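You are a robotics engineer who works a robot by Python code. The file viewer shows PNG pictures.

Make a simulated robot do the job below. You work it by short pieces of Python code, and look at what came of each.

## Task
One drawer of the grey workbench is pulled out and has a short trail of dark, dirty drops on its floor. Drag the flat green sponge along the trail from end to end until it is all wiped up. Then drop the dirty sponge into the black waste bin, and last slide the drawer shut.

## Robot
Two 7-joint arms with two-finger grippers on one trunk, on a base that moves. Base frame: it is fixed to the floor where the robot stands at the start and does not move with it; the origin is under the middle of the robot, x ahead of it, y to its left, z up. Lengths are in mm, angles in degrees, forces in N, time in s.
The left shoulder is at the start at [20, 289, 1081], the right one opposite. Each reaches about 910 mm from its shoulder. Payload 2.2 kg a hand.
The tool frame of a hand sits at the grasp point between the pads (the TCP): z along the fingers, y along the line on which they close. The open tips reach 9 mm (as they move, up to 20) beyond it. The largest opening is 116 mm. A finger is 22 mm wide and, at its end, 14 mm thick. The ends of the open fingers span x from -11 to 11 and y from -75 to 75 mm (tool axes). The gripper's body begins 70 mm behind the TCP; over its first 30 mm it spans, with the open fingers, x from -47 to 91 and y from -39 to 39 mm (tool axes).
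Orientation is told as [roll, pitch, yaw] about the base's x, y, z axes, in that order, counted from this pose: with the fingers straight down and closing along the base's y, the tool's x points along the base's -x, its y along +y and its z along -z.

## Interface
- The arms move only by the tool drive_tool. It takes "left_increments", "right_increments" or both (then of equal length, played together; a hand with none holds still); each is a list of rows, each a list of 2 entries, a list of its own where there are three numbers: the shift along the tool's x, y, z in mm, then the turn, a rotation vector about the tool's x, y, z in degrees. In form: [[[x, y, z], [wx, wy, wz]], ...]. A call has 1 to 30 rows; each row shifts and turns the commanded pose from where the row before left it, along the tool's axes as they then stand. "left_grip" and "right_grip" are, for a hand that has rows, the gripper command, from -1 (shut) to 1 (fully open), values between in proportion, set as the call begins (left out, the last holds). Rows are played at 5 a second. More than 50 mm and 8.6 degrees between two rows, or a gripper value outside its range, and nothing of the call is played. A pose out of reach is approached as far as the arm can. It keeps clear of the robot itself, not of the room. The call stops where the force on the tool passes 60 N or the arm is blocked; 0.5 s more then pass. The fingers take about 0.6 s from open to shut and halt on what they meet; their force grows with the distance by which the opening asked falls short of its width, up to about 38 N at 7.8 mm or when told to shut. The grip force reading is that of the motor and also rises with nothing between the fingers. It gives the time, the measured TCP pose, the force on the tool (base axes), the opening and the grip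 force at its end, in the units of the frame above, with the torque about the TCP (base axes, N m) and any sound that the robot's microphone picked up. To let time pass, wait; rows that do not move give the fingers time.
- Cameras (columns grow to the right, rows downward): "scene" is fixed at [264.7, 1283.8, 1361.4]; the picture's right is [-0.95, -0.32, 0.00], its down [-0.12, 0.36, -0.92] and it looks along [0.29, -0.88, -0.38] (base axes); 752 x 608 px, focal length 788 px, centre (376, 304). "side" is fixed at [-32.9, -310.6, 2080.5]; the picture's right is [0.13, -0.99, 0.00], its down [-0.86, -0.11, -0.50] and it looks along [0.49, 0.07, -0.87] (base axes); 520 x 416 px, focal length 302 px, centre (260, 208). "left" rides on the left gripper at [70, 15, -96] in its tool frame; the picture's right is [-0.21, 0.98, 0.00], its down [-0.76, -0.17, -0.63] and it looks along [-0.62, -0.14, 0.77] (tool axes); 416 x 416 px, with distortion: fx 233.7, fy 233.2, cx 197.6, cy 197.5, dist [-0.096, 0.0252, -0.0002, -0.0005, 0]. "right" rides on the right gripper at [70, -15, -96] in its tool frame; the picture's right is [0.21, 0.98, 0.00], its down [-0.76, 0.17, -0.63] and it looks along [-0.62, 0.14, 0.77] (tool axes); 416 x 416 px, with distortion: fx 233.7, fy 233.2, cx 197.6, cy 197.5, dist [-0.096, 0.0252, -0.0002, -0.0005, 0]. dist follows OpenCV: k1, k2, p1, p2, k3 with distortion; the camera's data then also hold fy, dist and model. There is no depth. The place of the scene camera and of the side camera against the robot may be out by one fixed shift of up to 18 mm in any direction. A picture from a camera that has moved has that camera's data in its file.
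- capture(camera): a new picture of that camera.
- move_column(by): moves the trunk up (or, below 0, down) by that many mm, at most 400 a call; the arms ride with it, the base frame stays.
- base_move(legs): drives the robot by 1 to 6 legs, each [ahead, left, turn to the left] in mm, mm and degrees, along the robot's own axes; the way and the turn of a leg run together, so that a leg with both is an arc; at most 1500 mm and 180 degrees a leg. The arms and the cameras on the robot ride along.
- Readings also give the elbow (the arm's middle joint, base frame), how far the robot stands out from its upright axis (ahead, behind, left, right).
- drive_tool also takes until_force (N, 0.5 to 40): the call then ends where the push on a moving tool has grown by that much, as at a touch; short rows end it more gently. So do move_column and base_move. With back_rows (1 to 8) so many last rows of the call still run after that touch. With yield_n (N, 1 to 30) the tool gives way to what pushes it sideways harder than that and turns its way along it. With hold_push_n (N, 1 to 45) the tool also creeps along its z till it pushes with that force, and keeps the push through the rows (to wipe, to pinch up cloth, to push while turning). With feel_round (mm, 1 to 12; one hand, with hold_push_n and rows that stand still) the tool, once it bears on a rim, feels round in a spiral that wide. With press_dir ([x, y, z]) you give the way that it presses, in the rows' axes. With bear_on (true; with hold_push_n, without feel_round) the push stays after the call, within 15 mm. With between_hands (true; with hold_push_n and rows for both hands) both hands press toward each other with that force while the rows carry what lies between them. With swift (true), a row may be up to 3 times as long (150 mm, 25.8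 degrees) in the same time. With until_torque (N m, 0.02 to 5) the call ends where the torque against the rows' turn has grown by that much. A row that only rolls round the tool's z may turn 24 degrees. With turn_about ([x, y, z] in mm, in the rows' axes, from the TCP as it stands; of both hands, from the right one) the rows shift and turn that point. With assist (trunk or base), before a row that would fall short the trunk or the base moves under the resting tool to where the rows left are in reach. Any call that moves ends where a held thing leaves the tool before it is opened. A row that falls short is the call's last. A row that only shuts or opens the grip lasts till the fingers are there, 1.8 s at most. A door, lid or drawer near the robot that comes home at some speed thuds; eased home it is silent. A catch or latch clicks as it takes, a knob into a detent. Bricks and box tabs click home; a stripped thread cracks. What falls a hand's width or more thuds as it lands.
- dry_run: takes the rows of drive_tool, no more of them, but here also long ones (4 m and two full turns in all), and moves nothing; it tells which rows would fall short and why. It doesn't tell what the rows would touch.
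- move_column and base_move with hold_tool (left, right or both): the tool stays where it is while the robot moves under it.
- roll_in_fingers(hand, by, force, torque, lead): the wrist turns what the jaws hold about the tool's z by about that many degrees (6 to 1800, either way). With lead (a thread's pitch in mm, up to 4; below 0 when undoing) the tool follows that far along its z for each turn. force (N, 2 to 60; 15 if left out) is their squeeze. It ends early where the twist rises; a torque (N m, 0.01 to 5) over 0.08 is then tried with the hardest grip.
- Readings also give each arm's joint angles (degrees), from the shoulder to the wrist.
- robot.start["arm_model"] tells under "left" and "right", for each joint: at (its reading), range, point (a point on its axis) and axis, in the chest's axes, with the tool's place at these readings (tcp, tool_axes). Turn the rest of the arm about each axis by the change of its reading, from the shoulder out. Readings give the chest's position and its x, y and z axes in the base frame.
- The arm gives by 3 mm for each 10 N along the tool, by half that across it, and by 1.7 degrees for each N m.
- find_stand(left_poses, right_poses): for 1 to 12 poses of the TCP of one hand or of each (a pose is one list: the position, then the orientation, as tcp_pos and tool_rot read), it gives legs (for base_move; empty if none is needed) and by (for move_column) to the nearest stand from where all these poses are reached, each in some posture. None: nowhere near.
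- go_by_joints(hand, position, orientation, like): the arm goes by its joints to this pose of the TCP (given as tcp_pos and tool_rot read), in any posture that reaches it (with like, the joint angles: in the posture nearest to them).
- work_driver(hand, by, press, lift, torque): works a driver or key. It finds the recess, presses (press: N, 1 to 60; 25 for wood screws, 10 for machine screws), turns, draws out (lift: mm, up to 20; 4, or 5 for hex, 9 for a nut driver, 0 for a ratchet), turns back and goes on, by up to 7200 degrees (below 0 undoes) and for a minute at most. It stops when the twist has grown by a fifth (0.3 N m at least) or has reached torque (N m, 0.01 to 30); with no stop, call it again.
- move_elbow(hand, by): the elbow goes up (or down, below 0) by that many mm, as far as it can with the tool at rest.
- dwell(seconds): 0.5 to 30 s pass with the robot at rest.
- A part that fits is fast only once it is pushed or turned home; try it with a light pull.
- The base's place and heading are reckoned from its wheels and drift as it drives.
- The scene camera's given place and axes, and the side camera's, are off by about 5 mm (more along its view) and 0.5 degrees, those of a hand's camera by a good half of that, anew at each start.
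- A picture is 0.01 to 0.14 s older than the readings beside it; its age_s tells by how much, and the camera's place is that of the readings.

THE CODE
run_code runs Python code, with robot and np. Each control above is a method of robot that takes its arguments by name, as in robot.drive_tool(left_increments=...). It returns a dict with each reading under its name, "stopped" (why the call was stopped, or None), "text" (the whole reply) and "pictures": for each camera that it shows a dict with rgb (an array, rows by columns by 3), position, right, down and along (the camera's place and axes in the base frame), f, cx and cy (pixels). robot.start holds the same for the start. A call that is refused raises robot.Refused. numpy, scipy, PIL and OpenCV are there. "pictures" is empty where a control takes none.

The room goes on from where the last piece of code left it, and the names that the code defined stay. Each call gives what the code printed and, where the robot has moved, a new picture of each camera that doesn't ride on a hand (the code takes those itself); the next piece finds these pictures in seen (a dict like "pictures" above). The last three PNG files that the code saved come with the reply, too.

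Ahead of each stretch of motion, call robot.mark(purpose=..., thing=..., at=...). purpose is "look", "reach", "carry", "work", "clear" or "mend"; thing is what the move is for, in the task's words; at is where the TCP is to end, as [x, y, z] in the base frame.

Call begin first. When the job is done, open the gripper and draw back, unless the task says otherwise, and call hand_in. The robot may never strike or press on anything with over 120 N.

Request:
begin()

```text
The code runs in /workdir/runs/start0.
time_s: 0.0
left_tcp_pos: [383.2, 437.4, 1204.0]
left_tool_rot: [0.0, 0.1, 0.0]
left_contact_force: [-0.6, 0.4, -0.6]
left_torque: [0.01, -0.02, -0.01]
left_width: 114.4
left_gripper_force: 0.1
left_joint angles: [169.9, -11.2, -36.7, 97.0, 15.1, -81.7, -37.7]
left_elbow: [107.3, 232.9, 1430.7]
right_tcp_pos: [399.0, -40.7, 1178.5]
right_tool_rot: [-0.1, 0.1, 0.0]
right_contact_force: [-1.0, -0.3, -0.8]
right_torque: [0.02, 0.0, -0.01]
right_width: 114.3
right_gripper_force: 0.1
right_joint angles: [166.4, -3.8, 37.0, 88.8, -5.2, -78.0, 37.9]
right_elbow: [126.9, -245.5, 1428.0]
trunk travel left (down, up): [-224.0, 266.0]
robot x, y, heading: [0.1, 0.4, -0.2]
stands out: [453.0, 309.0, 513.0, 351.0]
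chest position: [3.8, 1.4, 1079.6]
chest axes: [[1.0, 0.0, -0.0028], [0.0, 1.0, -0.0014], [0.0028, 0.0014, 1.0]]
at 0 s; pictures: scene, side
```

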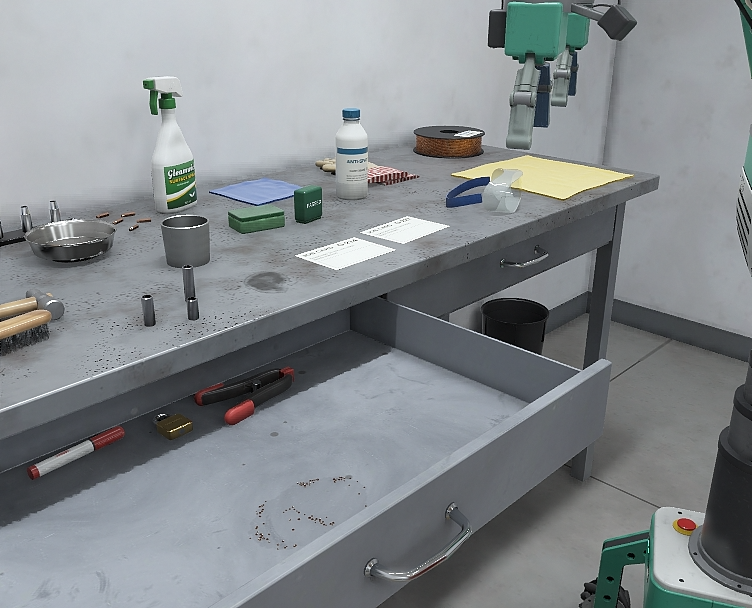

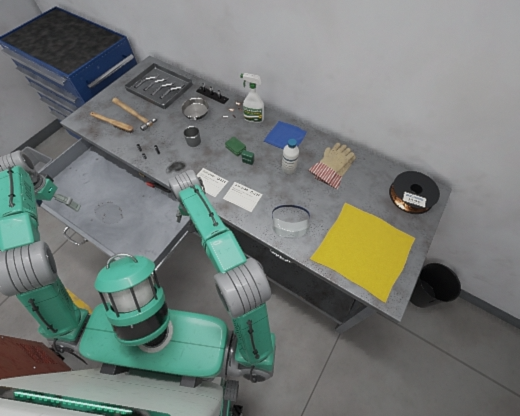

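```python
from PIL import Image
import cv2, json
S=robot.start
print(S.keys())
for k,v in S['pictures'].items():
    print(k,{a:(b if a!='rgb' else b.shape) for a,b in v.items()})
print(S['arm_model'])
def save(p,name,box=None,s=2):
    im=Image.fromarray(np.asarray(p['rgb']).astype(np.uint8))
    if box: im=im.crop(box)
    im=im.resize((int(im.width*s),int(im.height*s)),Image.BICUBIC)
    im.save(name)
save(S['pictures']['side'],'side.png',None,3)
L0=robot.capture('left'); R0=robot.capture('right')
print(L0.keys())
print(L0['text'])
save(L0['pictures']['left'],'l.png'); save(R0['pictures']['right'],'r.png')
```

```text
dict_keys(['stopped', 'text', 'time_s', 'left_tcp_pos', 'left_tool_rot', 'left_contact_force', 'left_torque', 'left_width', 'left_gripper_force', 'left_joint angles', 'left_elbow', 'right_tcp_pos', 'right_tool_rot', 'right_contact_force', 'right_torque', 'right_width', 'right_gripper_force', 'right_joint angles', 'right_elbow', 'trunk travel left (down, up)', 'robot x, y, heading', 'stands out', 'chest position', 'chest axes', 'pictures', 'arm_model'])
scene {'position': array([ 264.7, 1283.8, 1361.4]), 'right': array([-0.948 , -0.3183,  0.    ]), 'down': array([-0.122 ,  0.3633, -0.9237]), 'along': array([ 0.294 , -0.8756, -0.3832]), 'f': 787.8, 'cx': 376.0, 'cy': 304.0, 'age_s': 0.051, 'rgb': (608, 752, 3)}
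right {'position': array([ 329.3,  -55.6, 1274.5]), 'right': array([-2.146e-01,  9.767e-01, -4.000e-04]), 'down': array([0.7569, 0.1666, 0.6319]), 'along': array([ 0.6173,  0.1353, -0.7751]), 'f': 233.7, 'cx': 197.6, 'cy': 197.5, 'fy': 233.2, 'dist': array([-0.096 ,  0.0252, -0.0002, -0.0005,  0.    ]), 'model': 'radial', 'age_s': 0.05, 'rgb': (416, 416, 3)}
left {'position': array([ 314. ,  453. , 1300.1]), 'right': array([ 2.140e-01,  9.768e-01, -7.000e-04]), 'down': array([ 0.7569, -0.1653,  0.6323]), 'along': array([ 0.6175, -0.1358, -0.7748]), 'f': 233.7, 'cx': 197.6, 'cy': 197.5, 'fy': 233.2, 'dist': array([-0.096 ,  0.0252, -0.0002, -0.0005,  0.    ]), 'model': 'radial', 'age_s': 0.035, 'rgb': (416, 416, 3)}
side {'position': array([ -32.9, -310.6, 2080.5]), 'right': array([ 0.1313, -0.9913,  0.    ]), 'down': array([-0.8596, -0.1138, -0.4982]), 'along': array([ 0.4938,  0.0654, -0.8671]), 'f': 302.0, 'cx': 260.0, 'cy': 208.0, 'age_s': 0.017, 'rgb': (416, 520, 3)}
{'left': {'at': [169.95, -11.2, -36.67, 96.97, 15.13, -81.69, -37.69], 'range': [[-66.0, 170.0], [-23.0, 147.0], [-147.0, 147.0], [2.0, 144.0], [-164.0, 164.0], [-115.0, 115.0], [-172.0, 172.0]], 'point': [[17.0, 214.1, 1.4], [17.0, 287.1, 1.5], [35.4, 265.7, 107.0], [103.7, 234.2, 352.4], [196.2, 295.5, 367.3], [375.3, 433.8, 335.4], [375.5, 433.9, 280.4]], 'axis': [[0.0, -1.0, -0.0014], [-0.9851, -0.0002, 0.1718], [-0.1686, 0.1955, -0.9661], [-0.5616, 0.7864, 0.2571], [-0.7836, -0.6053, 0.1398], [0.6114, -0.7913, 0.0014], [-0.0046, -0.0018, 1.0]], 'slides': [False, False, False, False, False, False, False], 'tcp': [376.3, 434.1, 127.8], 'tool_axes': [[-1.0, 0.0, -0.0046], [0.0, 1.0, 0.0018], [0.0046, 0.0018, -1.0]]}, 'right': {'at': [166.44, -3.84, 36.97, 88.77, -5.25, -78.03, 37.92], 'range': [[-66.0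, 170.0], [-23.0, 147.0], [-147.0, 147.0], [2.0, 144.0], [-164.0, 164.0], [-115.0, 115.0], [-172.0, 172.0]], 'point': [[17.0, -217.1, 0.8], [17.0, -290.1, 0.7], [42.2, -282.9, 106.7], [125.2, -247.4, 347.0], [214.9, -181.1, 355.7], [391.5, -43.6, 309.4], [391.7, -43.5, 254.4]], 'axis': [[0.0, -1.0, -0.0014], [0.9728, 0.0003, -0.2317], [0.2312, 0.0657, 0.9707], [-0.5974, 0.797, 0.0884], [0.7726, 0.6016, -0.2026], [0.6146, -0.7889, 0.0012], [0.0045, 0.002, -1.0]], 'slides': [False, False, False, False, False, False, False], 'tcp': [392.4, -43.2, 101.8], 'tool_axes': [[-1.0, -0.0001, -0.0045], [-0.0001, 1.0, 0.002], [0.0045, 0.002, -1.0]]}}
Traceback (most recent call last):
  File "code1", line 15, in <module>
    L0=robot.capture('left'); R0=robot.capture('right')
TypeError: Robot.__getattr__.<locals>.call() takes 0 positional arguments but 1 was given
at 0 s; pictures: side.png
```

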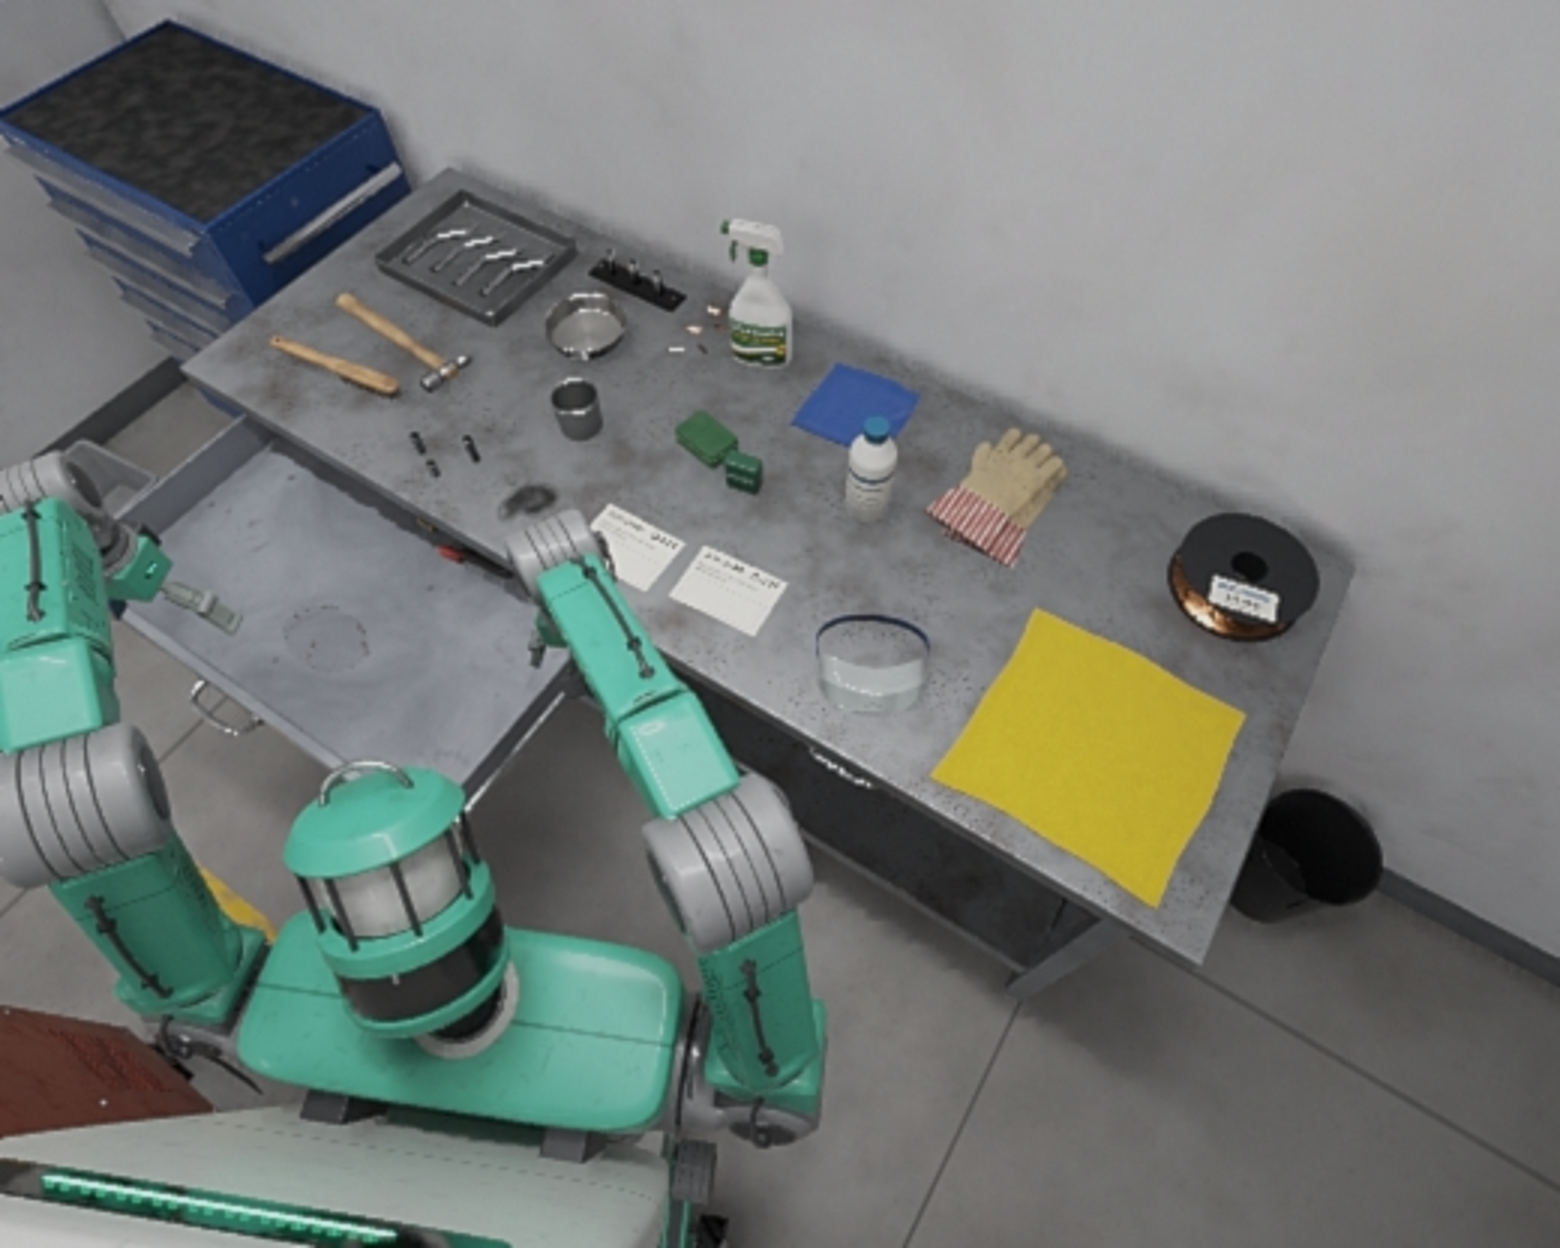

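```python
P0=S['pictures']
save(P0['left'],'l.png',None,2.5); save(P0['right'],'r.png',None,2.5); save(P0['scene'],'sc.png',None,2)
```

```text
at 0 s; pictures: l.png, r.png, sc.png
```

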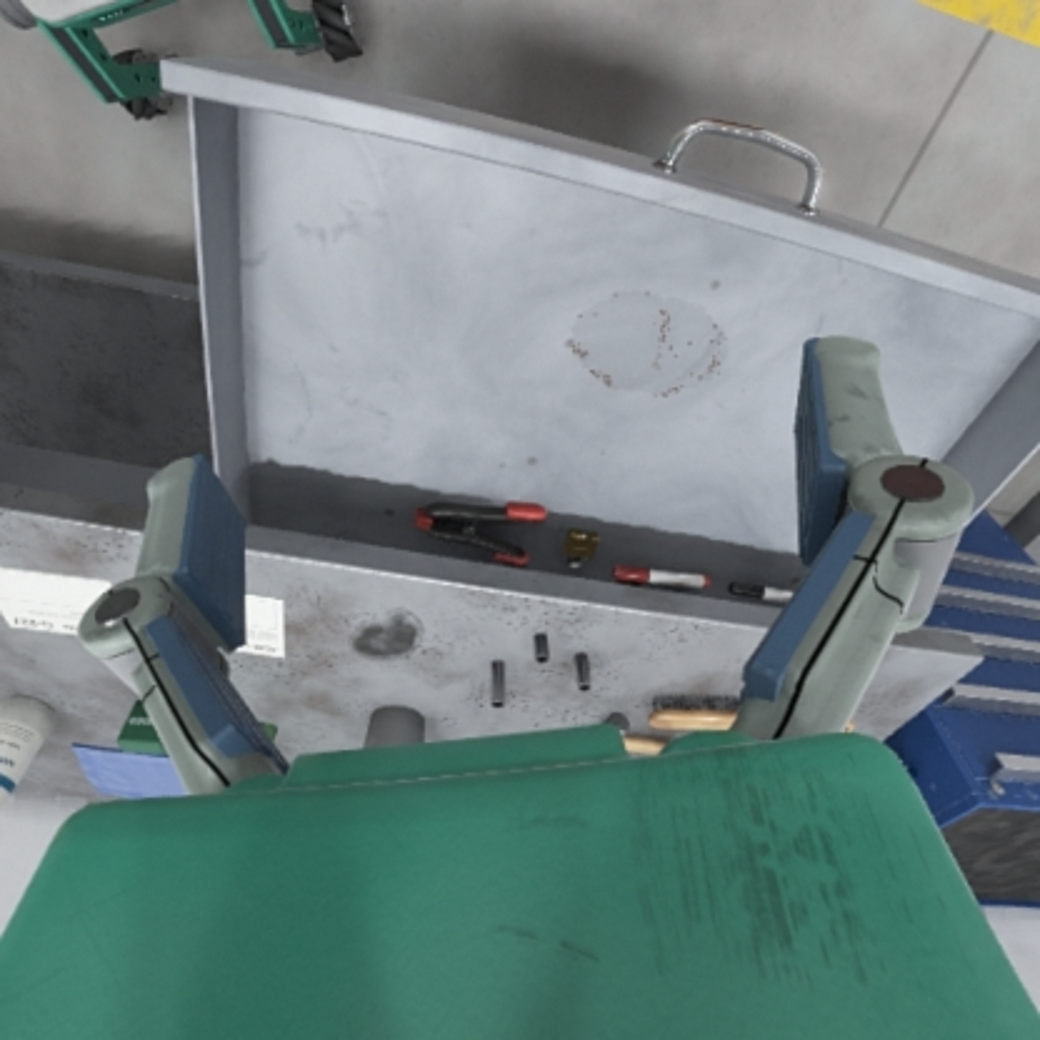

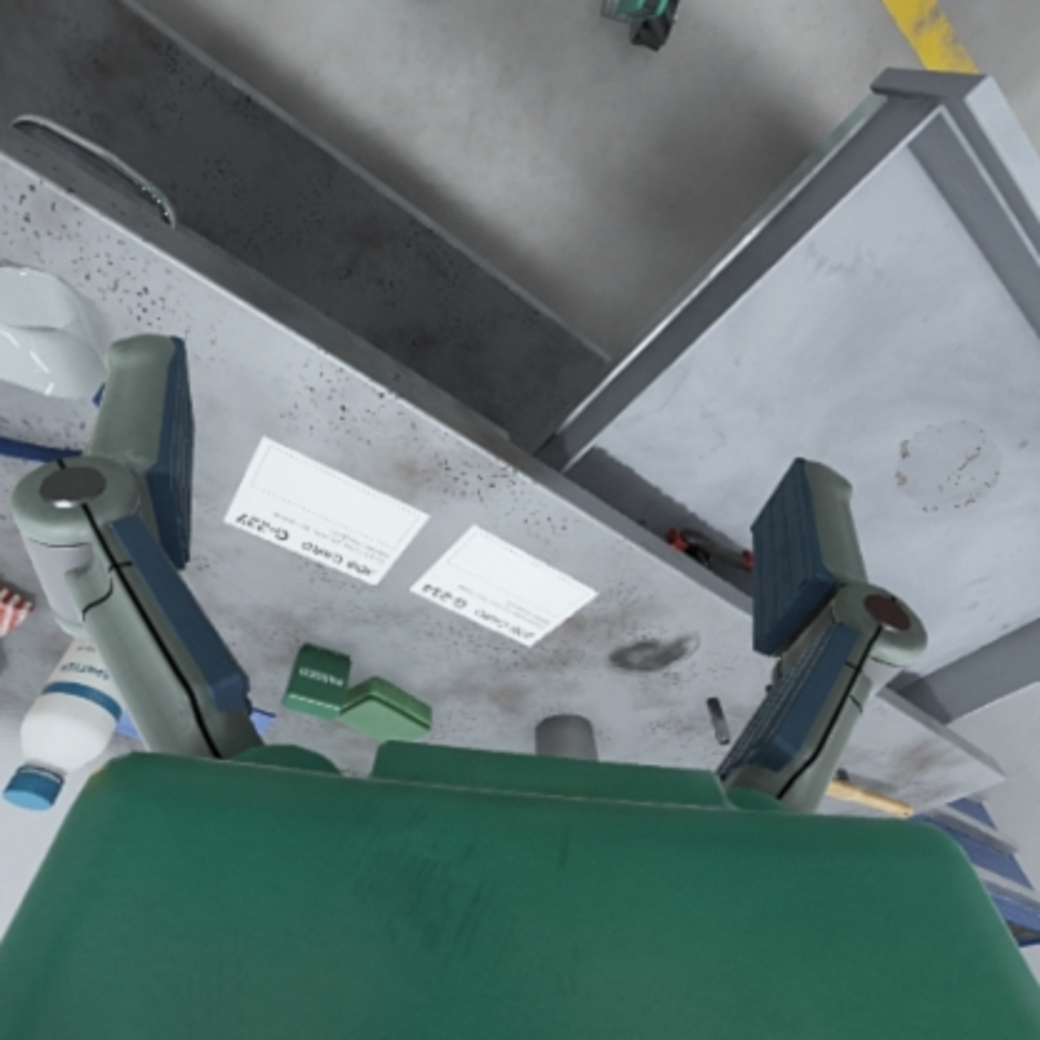

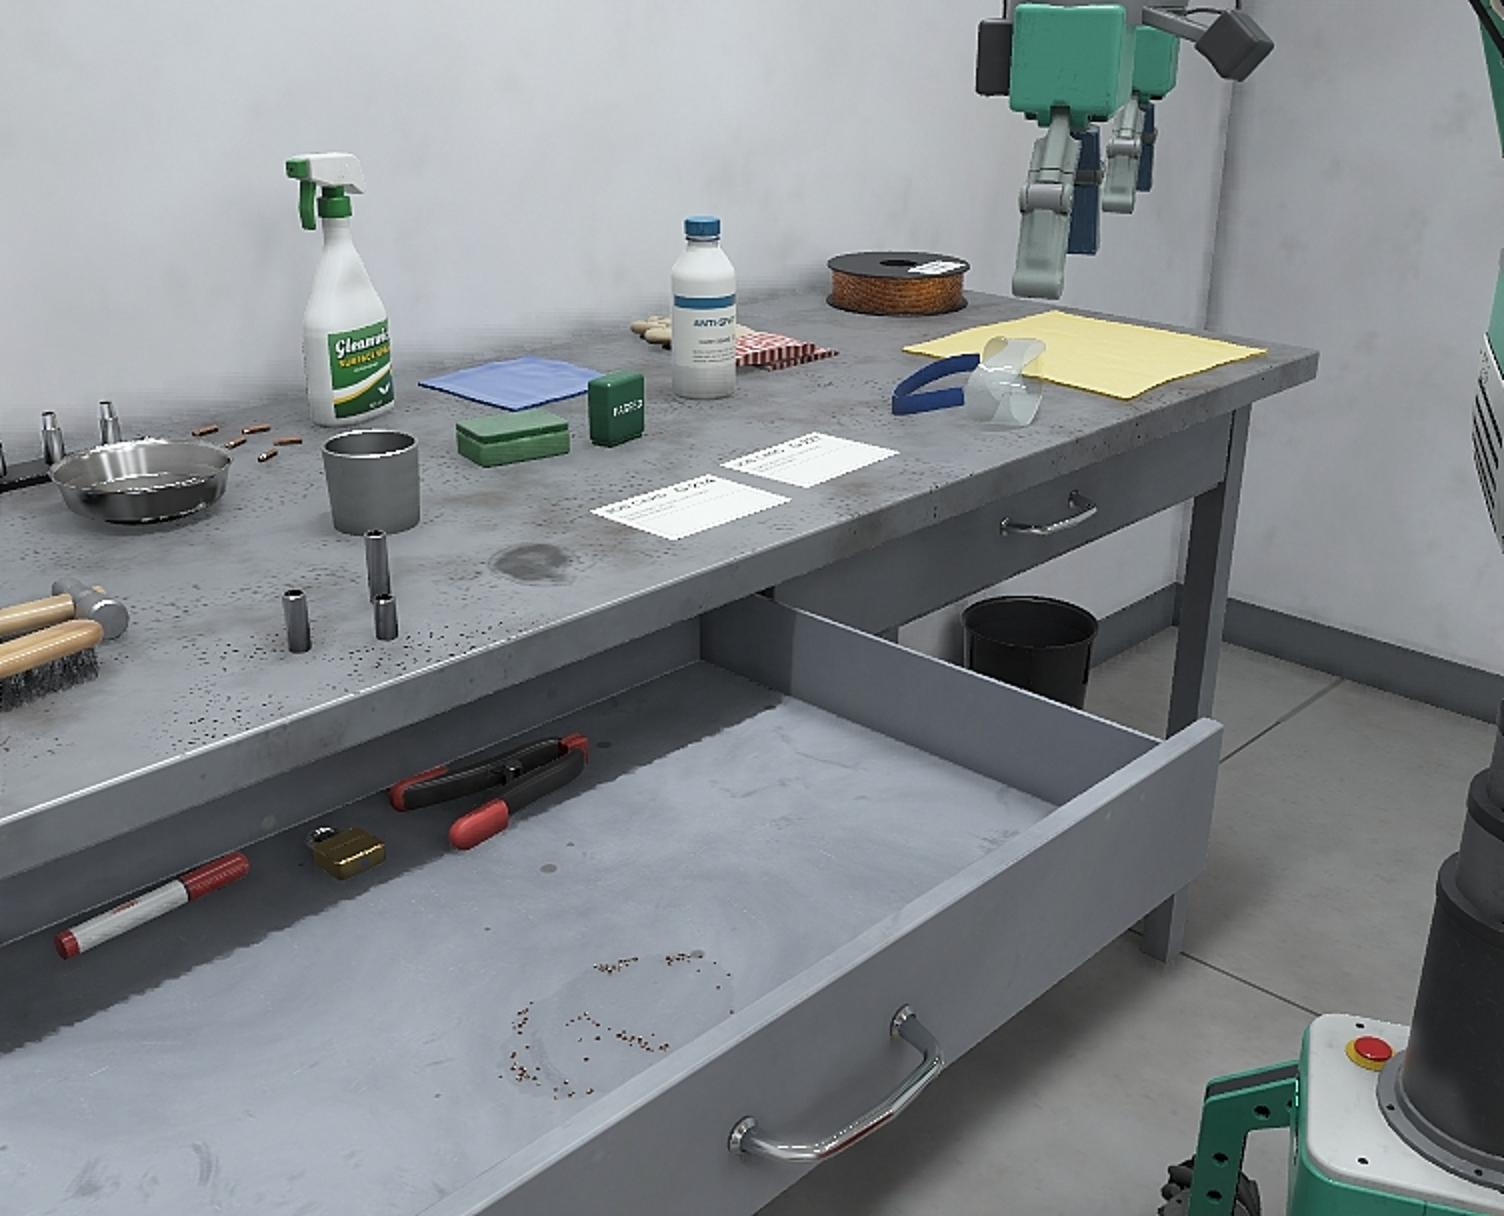

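```python
np.set_printoptions(precision=1,suppress=True)
def ray(p,u,v):
    if 'dist' in p:
        K=np.array([[p['f'],0,p['cx']],[0,p['fy'],p['cy']],[0,0,1]])
        x,y=cv2.undistortPoints(np.array([[[u,v]]],float),K,np.array(p['dist'],float),None,None)[0,0]
    else:
        x,y=(u-p['cx'])/p['f'],(v-p['cy'])/p['f']
    d=np.array(p['along'])+x*np.array(p['right'])+y*np.array(p['down'])
    return np.array(p['position'],float),d/np.linalg.norm(d)
def proj(p,X):
    X=np.atleast_2d(np.array(X,float))-np.array(p['position'])
    z=X@np.array(p['along']); x=X@np.array(p['right'])/z; y=X@np.array(p['down'])/z
    if 'dist' in p:
        k1,k2,p1,p2,k3=p['dist']; r2=x*x+y*y; k=1+k1*r2+k2*r2**2+k3*r2**3
        x,y=x*k+2*p1*x*y+p2*(r2+2*x*x), y*k+p1*(r2+2*y*y)+2*p2*x*y
        return np.stack([p['f']*x+p['cx'],p['fy']*y+p['cy']],1)
    return np.stack([p['f']*x+p['cx'],p['f']*y+p['cy']],1)
def onz(p,u,v,z):
    o,d=ray(p,u,v); return o+d*(z-o[2])/d[2]
def tri(obs):
    A=np.zeros((3,3));b=np.zeros(3);rs=[]
    for p,u,v in obs:
        o,d=ray(p,u,v);M=np.eye(3)-np.outer(d,d);A+=M;b+=M@o;rs.append((o,M))
    X=np.linalg.solve(A,b)
    return X,[round(float(np.linalg.norm(M@(X-o))),1) for o,M in rs]
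def px(u,v,s): return (u/s-0.5+0.5/s*0,v/s-0.5)
sc,sd,lc,rc=P0['scene'],P0['side'],P0['left'],P0['right']
def O(p,u,v,s): return (p,)+px(u,v,s)
print('drawer front right top corner',tri([O(sc,1222,724,2),O(lc,161,57,2.5),O(rc,886,68,2.5)]))
print('card corner 234 near-left',tri([O(sc,672,540,2),O(sd,645,591,3),O(rc,597,594,2.5),O(lc,284,600,2.5)]))
print('card corner 234 far-left',tri([O(sc,591,512,2),O(sd,610,503,3),O(rc,529,646,2.5),O(lc,285,657,2.5)]))
print('card 227 near-right',tri([O(sc,899,453,2),O(sd,755,635,3),O(rc,264,436,2.5)]))
print('card 227 near-left',tri([O(sc,803,488,2),O(sd,668,593,3),O(rc,429,517,2.5)]))
print('spot in drawer',tri([O(sc,548,868,2),O(lc,532,461,2.5)]))
print('drop cluster',tri([O(sc,685,957,2),O(lc,575,347,2.5),O(rc,904,447,2.5)]))
print('handle L',tri([O(sc,742,1137,2),O(lc,808,210,2.5)]))
print('handle R',tri([O(sc,903,1021,2),O(lc,664,167,2.5)]))
print('bench corner right front',tri([O(sc,1319,352,2),O(sd,1200,962,3)]))
print('bin centre',tri([O(sc,1030,621,2),O(sd,1318,847,3)]))
save(sc,'a.png',(210,170,340,250),9)
save(sc,'b.png',(230,455,390,565),8)
save(lc,'c.png',(215,100,305,175),12)
```

```text
drawer front right top corner (array([271.6, 208.6, 828.6]), [17.9, 21.5, 16.0])
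card corner 234 near-left (array([733.6,  84.7, 875.3]), [18.1, 86.5, 53.8, 34.4])
card corner 234 far-left (array([820.3,  86.2, 904.9]), [5.1, 6.5, 3.6, 5.8])
card 227 near-right (array([ 607.9, -181.6,  906.2]), [3.4, 6.9, 6.0])
card 227 near-left (array([662.8, -42.3, 907.5]), [1.5, 5.5, 4.9])
spot in drawer (array([710.9, 409.5, 755.8]), [2.8, 2.8])
drop cluster (array([580.8, 475.3, 751.2]), [3.6, 2.0, 2.8])
handle L (array([473. , 678.4, 803.1]), [1.0, 1.0])
handle R (array([417.5, 562.7, 805.8]), [0.0, 0.0])
bench corner right front (array([ 220.8, -795.5,  903. ]), [9.3, 9.3])
bin centre (array([  623. , -1314.6,   271.5]), [4.9, 4.9])
at 0 s; pictures: a.png, b.png, c.png
```

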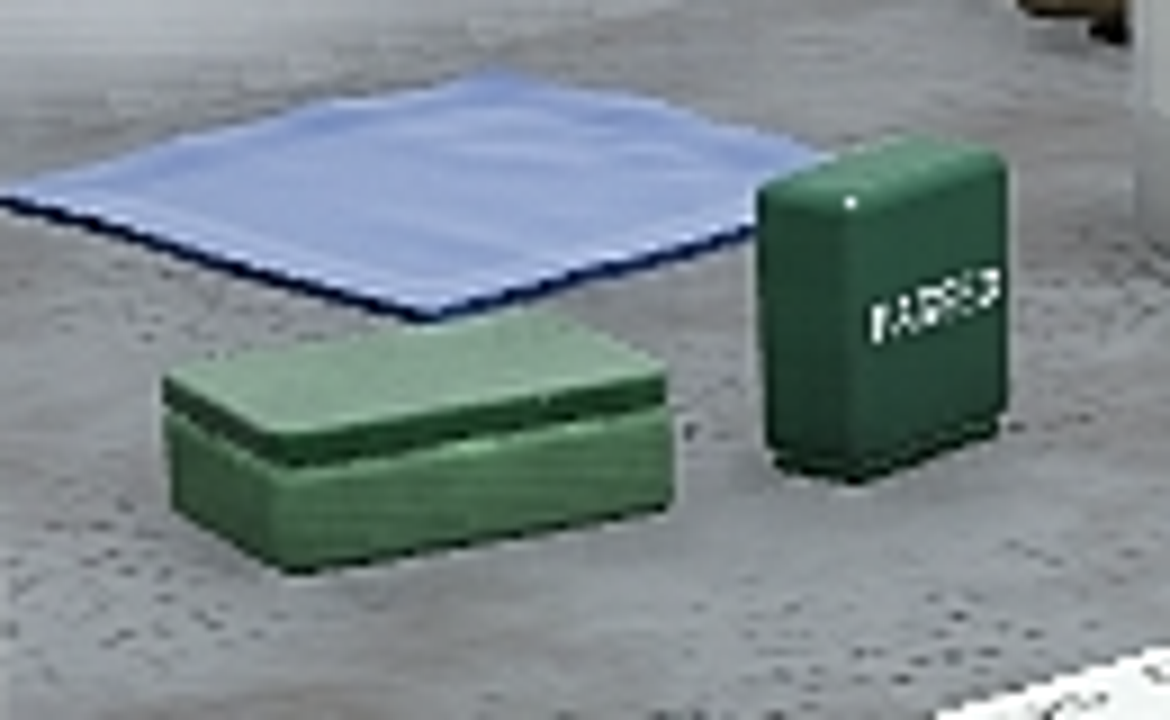

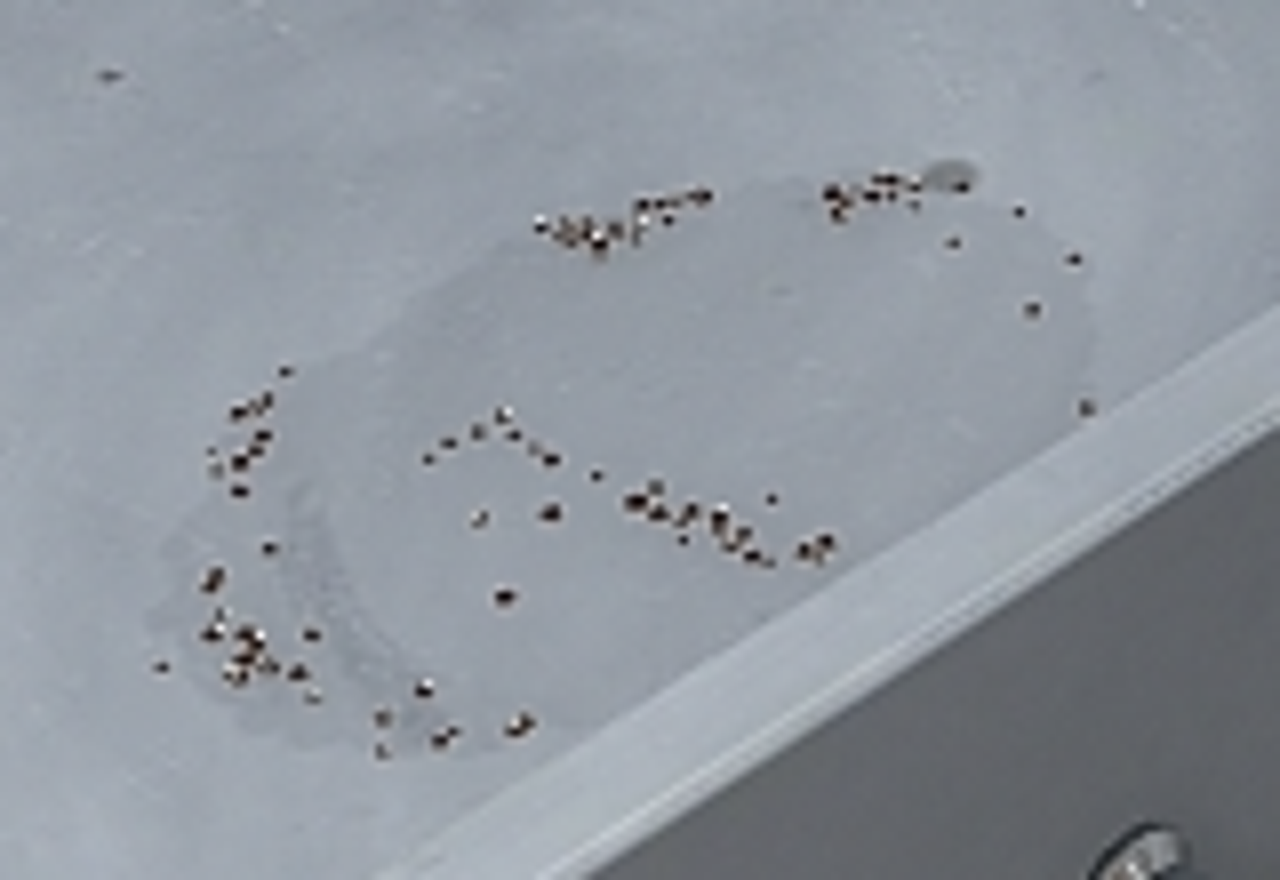

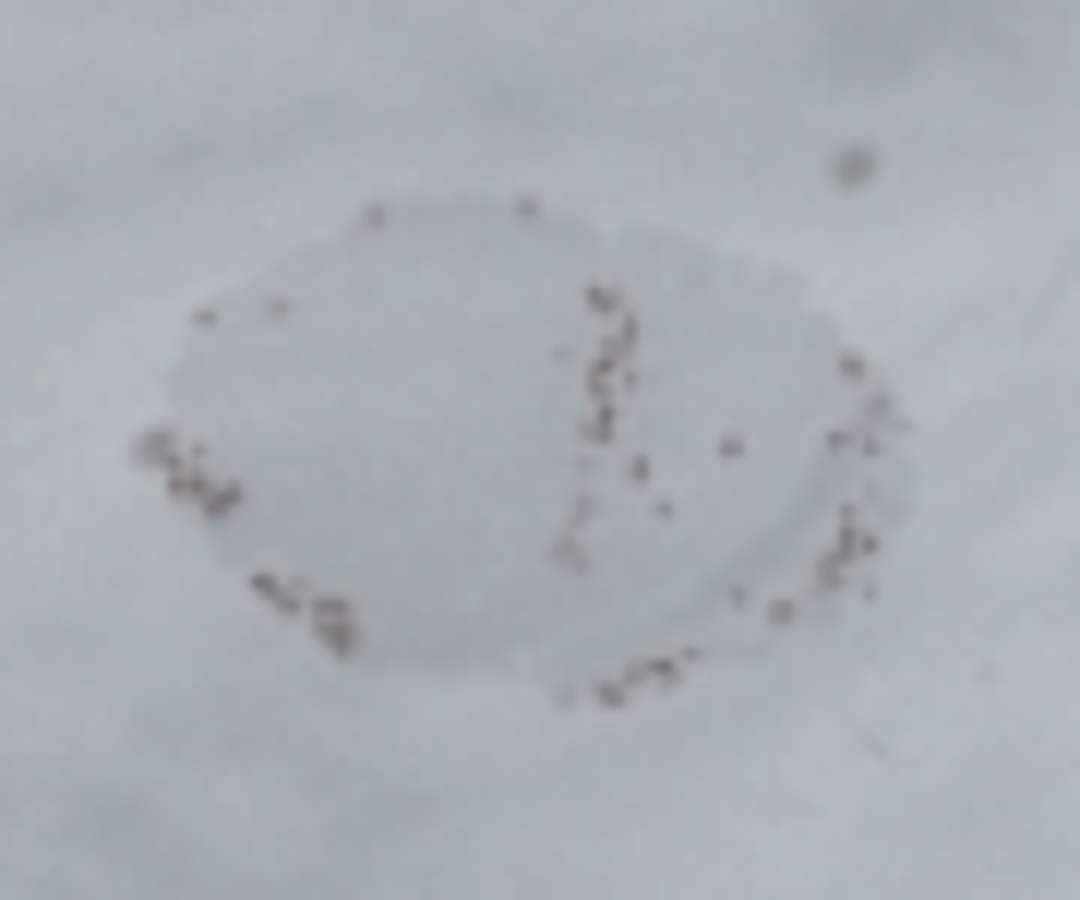

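```python
from PIL import ImageDraw
def ortho(p,z,xr,yr,res=1.0,grid=50):
    # image: up = +x, left = +y
    xs=np.arange(xr[1],xr[0],-res); ys=np.arange(yr[1],yr[0],-res)
    X,Y=np.meshgrid(xs,ys,indexing='ij')
    uv=proj(p,np.stack([X.ravel(),Y.ravel(),np.full(X.size,z)],1)).astype(np.float32)
    im=cv2.remap(np.asarray(p['rgb']).astype(np.uint8),uv[:,0].reshape(X.shape),uv[:,1].reshape(X.shape),cv2.INTER_CUBIC)
    im=Image.fromarray(im)
    if grid:
        d=ImageDraw.Draw(im,'RGBA')
        for x in range(int(np.ceil(xr[0]/grid))*grid,int(xr[1]),grid):
            r=(xr[1]-x)/res; d.line([(0,r),(im.width,r)],fill=(255,255,0,70)); d.text((2,r),str(x),fill=(255,0,0,255))
        for y in range(int(np.ceil(yr[0]/grid))*grid,int(yr[1]),grid):
            c=(yr[1]-y)/res; d.line([(c,0),(c,im.height)],fill=(255,255,0,70)); d.text((c,2),str(y),fill=(255,0,0,255))
    return im
def cat(ims,name):
    W=sum(i.width for i in ims);H=max(i.height for i in ims)
    o=Image.new('RGB',(W,H));x=0
    for i in ims:o.paste(i,(x,0));x+=i.width
    o.save(name)
cat([ortho(p,752,(450,730),(420,700),0.5) for p in (sc,lc,rc)],'a.png')
cat([ortho(p,905,(720,1050),(-150,180),0.6) for p in (sc,sd,rc)],'b.png')
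cat([ortho(sd,905,(0,1600),(-1200,1200),1.6,100)],'c.png')
```

```text
at 0 s; pictures: a.png, b.png, c.png
```

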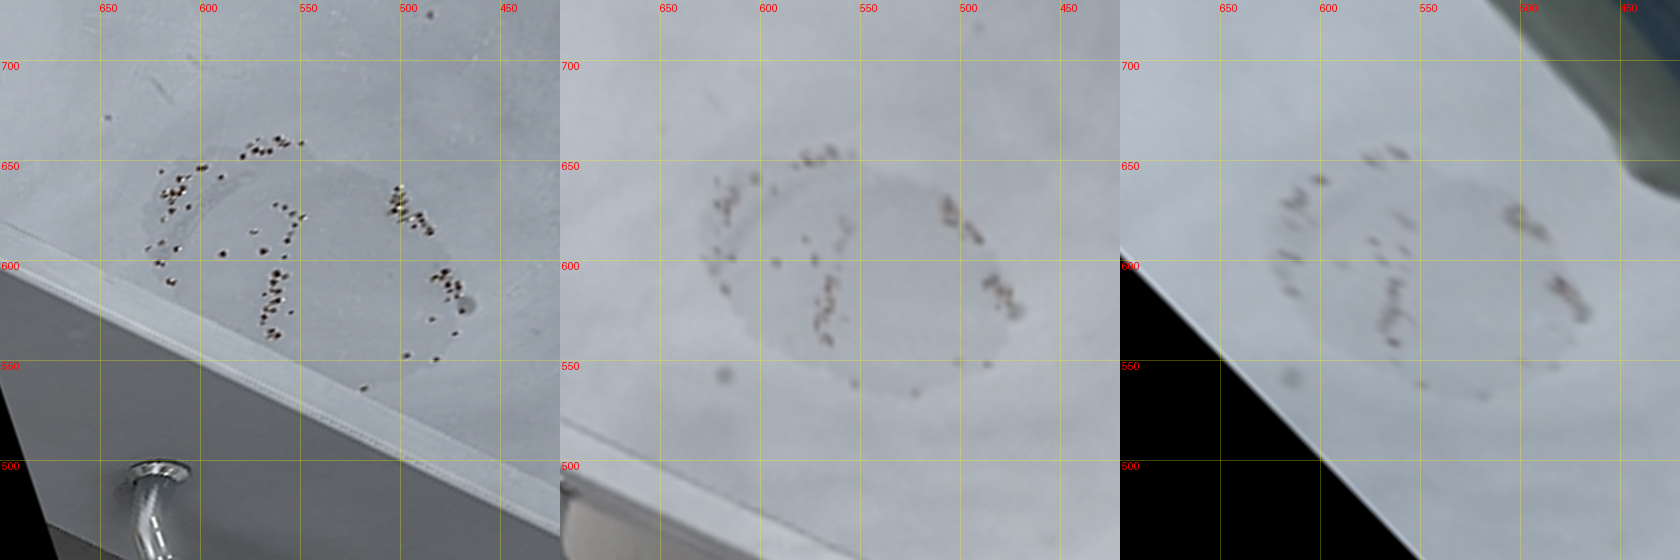

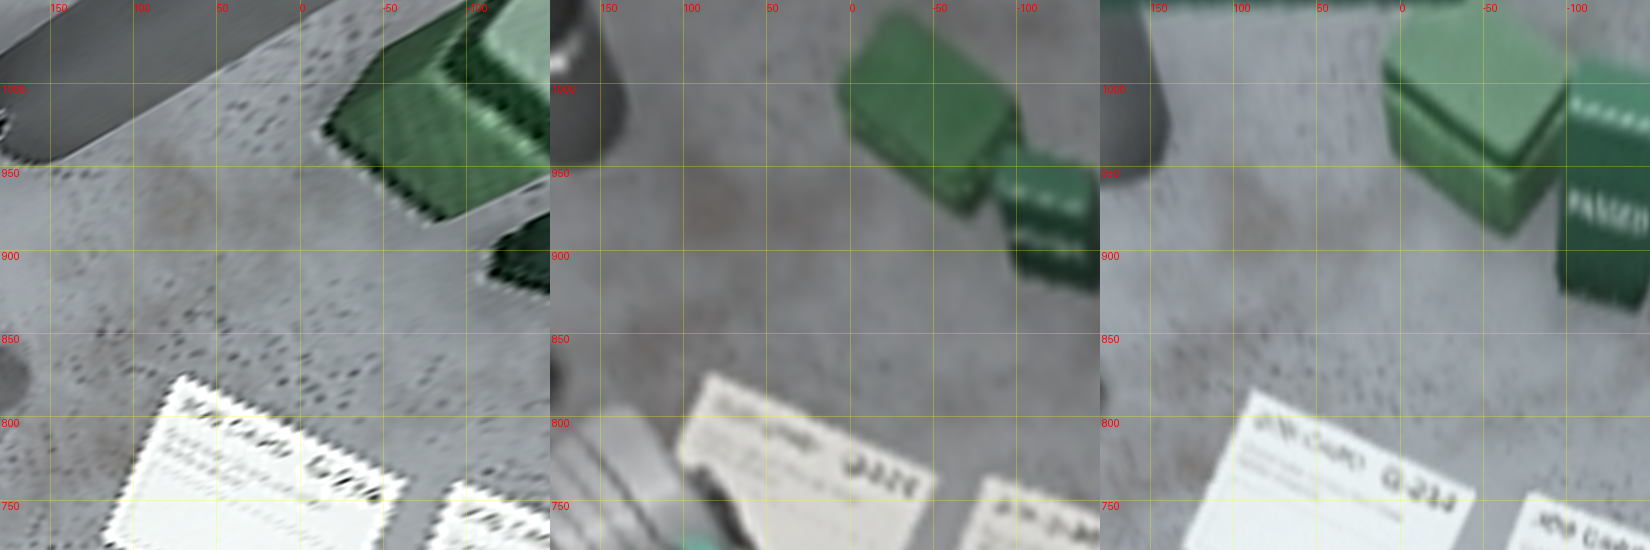

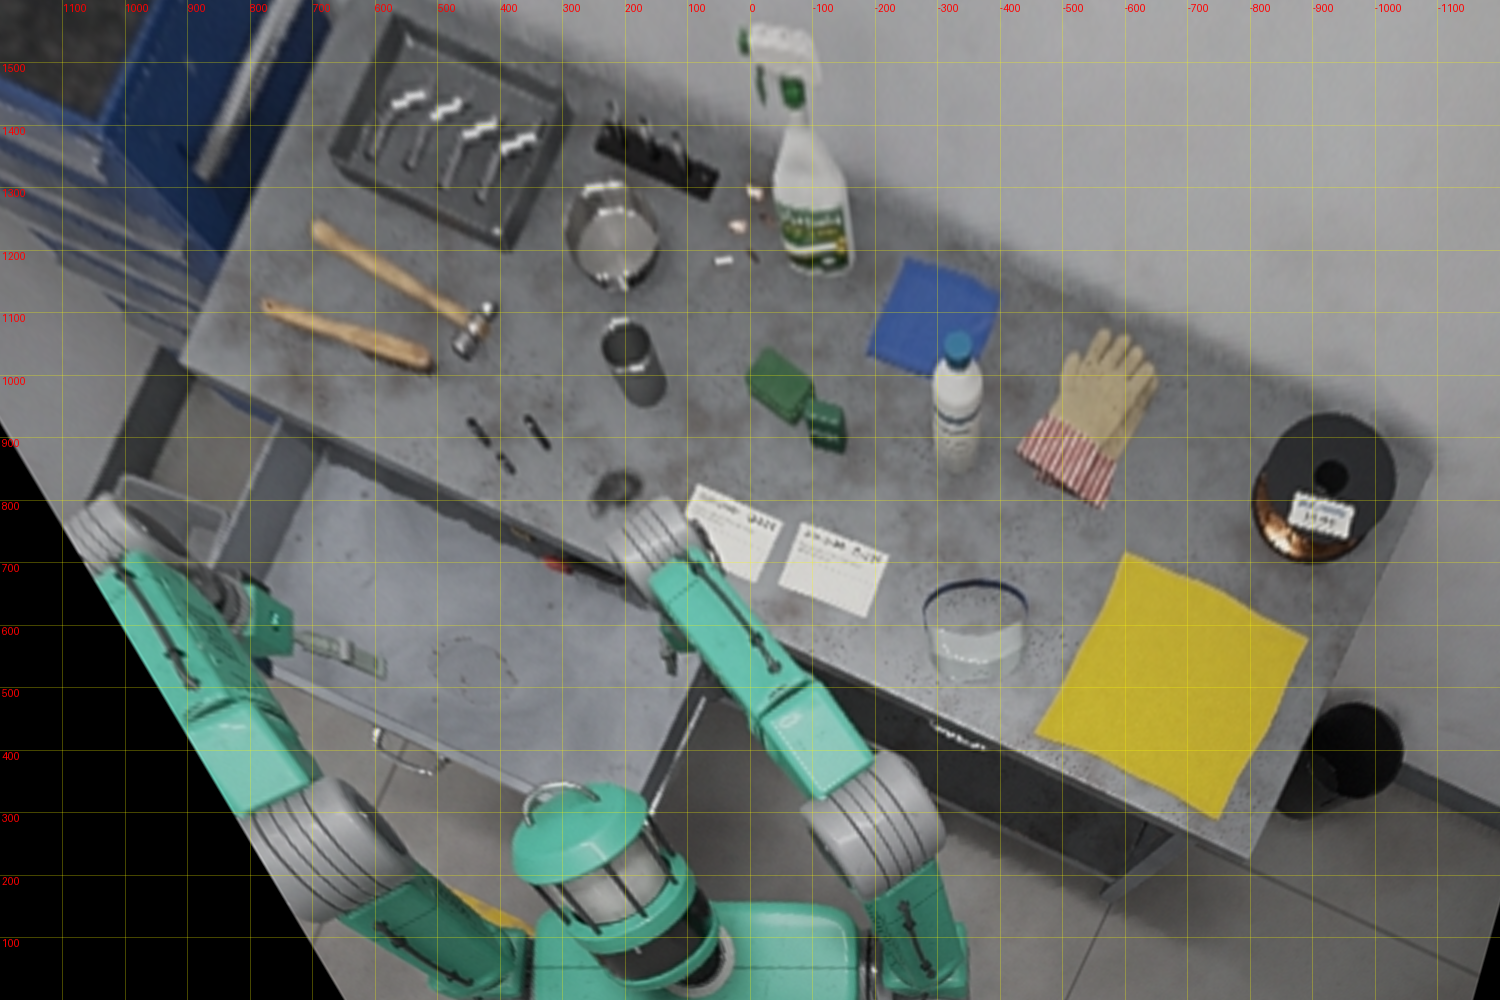

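```python
th=np.radians(-24.7)
nB=np.array([np.cos(th),np.sin(th),0]); tB=np.array([-np.sin(th),np.cos(th),0]); ez=np.array([0,0,1.])
def B(p): p=np.array(p,float); return np.array([p@nB,p@tB,p[2]])
def Wd(u,v,z): return u*nB+v*tB+z*ez
def oz(p,u,v,s,z): return onz(p,*px(u,v,s),z)
print('wall corner floor',B(oz(sc,1178,625,2,0)),'right wall',B(oz(sc,1228,640,2,0)),B(oz(sc,1495,722,2,0)),'back wall',B(oz(sc,1095,665,2,0)))
print('back wall side',B(oz(sd,1385,878,3,0)),B(oz(sd,1555,985,3,0)))
print('front right leg foot',B(oz(sc,1167,963,2,0)),B(oz(sd,1020,998,3,0)))
print('wheels lc',oz(lc,150,118,2.5,40),oz(lc,345,58,2.5,40),'rc',oz(rc,652,48,2.5,40))
for z in (100,150,200,250,300):
    print(z,'shelf edge lc',B(oz(lc,5,250,2.5,z)),B(oz(lc,195,287,2.5,z)),'rc',B(oz(rc,610,355,2.5,z)),B(oz(rc,140,0,2.5,z)),'sd',B(oz(sd,815,845,3,z)))
for z in (840,850,860):
    print(z,'drawer corner',B(oz(lc,161,57,2.5,z)),B(oz(lc,163,90,2.5,z)),B(oz(rc,987,76,2.5,z)),B(oz(rc,962,98,2.5,z)),B(oz(sc,1222,724,2,z)))
    print('   front inner edge',B(oz(lc,1035,313,2.5,z)),B(oz(lc,600,188,2.5,z)),'outer',B(oz(sc,520,1213,2,z)))
print('bench edge',B(oz(lc,0,510,2.5,905)),B(oz(lc,250,550,2.5,905)),B(oz(lc,770,630,2.5,905)),B(oz(rc,0,155,2.5,905)),B(oz(rc,530,480,2.5,905)),B(oz(sc,0,822,2,905)))
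print('floor edges', B(oz(lc,238,110,2.5,752)),B(oz(lc,247,465,2.5,752)),B(oz(lc,1035,345,2.5,752)),B(oz(lc,945,455,2.5,752)))
print('column',oz(sc,1440,870,2,600),oz(sc,1475,440,2,900))
for (u,v) in [(1440,870),(1470,790),(1400,1070),(1475,440),(1500,560),(1485,60),(1310,1030),(1200,1100),(1165,1200)]:
    o,d=ray(sc,u/2,v/2)
    print((u,v),[ (o+d*(y-o[1])/d[1]) for y in (0,150,250)])
c=cat([ortho(sd,0,(-800,1400),(-2200,1400),2.4,200)],'c.png')
```

```text
wall corner floor [ 1208.6 -1686.9     0. ] right wall [ 1088.8 -1686.7     0. ] [  525.5 -1677.5     0. ] back wall [ 1227.6 -1378.5     0. ]
back wall side [ 1283.5 -1178.1     0. ] [ 1244.5 -1546.1     0. ]
front right leg foot [ 585.8 -543.7    0. ] [ 604.9 -581.4    0. ]
wheels lc [ 272.2 -210.6   40. ] [274.  186.2  40. ] rc [272.4 210.8  40. ]
100 shelf edge lc [ 626.6 -387.7  100. ] [633.8  10.8 100. ] rc [619.6 625.7 100. ] [ 609.5 -412.8  100. ] sd [627.9 -50.5 100. ]
150 shelf edge lc [ 604.5 -348.9  150. ] [611.4  33.  150. ] rc [606.9 602.8 150. ] [ 597.3 -391.5  150. ] sd [614.5 -56.7 150. ]
200 shelf edge lc [ 582.4 -310.2  200. ] [589.   55.2 200. ] rc [594.3 579.8 200. ] [ 585.1 -370.2  200. ] sd [601.2 -62.9 200. ]
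250 shelf edge lc [ 560.3 -271.4  250. ] [566.6  77.3 250. ] rc [581.6 556.9 250. ] [ 572.9 -348.9  250. ] sd [587.9 -69.1 250. ]
300 shelf edge lc [ 538.2 -232.6  300. ] [544.1  99.5 300. ] rc [569. 534. 300.] [ 560.7 -327.6  300. ] sd [574.6 -75.3 300. ]
840 drawer corner [145.1 327.7 840. ] [164.4 327.1 840. ] [138.5 342.8 840. ] [154.7 341.7 840. ] [163.4 286.2 840. ]
   front inner edge [ 164.9 1034.2  840. ] [165.1 635.4 840. ] outer [156.6 948.6 840. ]
850 drawer corner [144.  332.4 850. ] [162.9 331.8 850. ] [142.7 336.9 850. ] [158.5 335.8 850. ] [154.6 305.2 850. ]
   front inner edge [ 163.4 1023.5  850. ] [163.6 633.4 850. ] outer [147.9 954.9 850. ]
860 drawer corner [143.  337.1 860. ] [161.4 336.5 860. ] [146.9 331.  860. ] [162.4 330.  860. ] [145.8 324.2 860. ]
   front inner edge [ 161.9 1012.8  860. ] [162.1 631.4 860. ] outer [139.3 961.2 860. ]
bench edge [530.  155.5 905. ] [528.7 395.3 905. ] [535.2 951.4 905. ] [ 532.4 -117.1  905. ] [533.7 281.5 905. ] [ 553.4 1000.8  905. ]
floor edges [181.1 346.3 752. ] [551.1 341.8 752. ] [ 207.7 1156.2  752. ] [ 355.7 1155.2  752. ]
column [ 66.5 -71.1 600. ] [  57.9 -438.3  900. ]
(1440, 870) [array([ 76. ,  -0. , 639.2]), array([ 98.1, 150. , 723.5]), array([112.8, 250. , 779.8])]
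(1470, 790) [array([ 65.2,   0. , 718.8]), array([ 88.5, 150. , 793.9]), array([104. , 250. , 843.9])]
(1400, 1070) [array([ 76.9,   0. , 428.4]), array([ 98.8, 150. , 537.4]), array([113.5, 250. , 610.1])]
(1475, 440) [array([ 109.7,    0. , 1016.7]), array([ 127.8,  150. , 1057. ]), array([ 139.9,  250. , 1083.8])]
(1500, 560) [array([ 76.2,   0. , 922.2]), array([ 98.3, 150. , 973.5]), array([ 112.9,  250. , 1007.7])]
(1485, 60) [array([ 147.9,    0. , 1292.3]), array([ 161.6,  150. , 1300.3]), array([ 170.7,  250. , 1305.7])]
(1310, 1030) [array([157.5,   0. , 452.8]), array([170., 150., 559.]), array([178.4, 250. , 629.8])]
(1200, 1100) [array([244.2,   0. , 350.2]), array([246.6, 150. , 468.3]), array([248.2, 250. , 547.1])]
(1165, 1200) [array([264.2,   0. , 221.6]), array([264.2, 150. , 354.8]), array([264.3, 250. , 443.6])]
at 0 s; pictures: c.png
```

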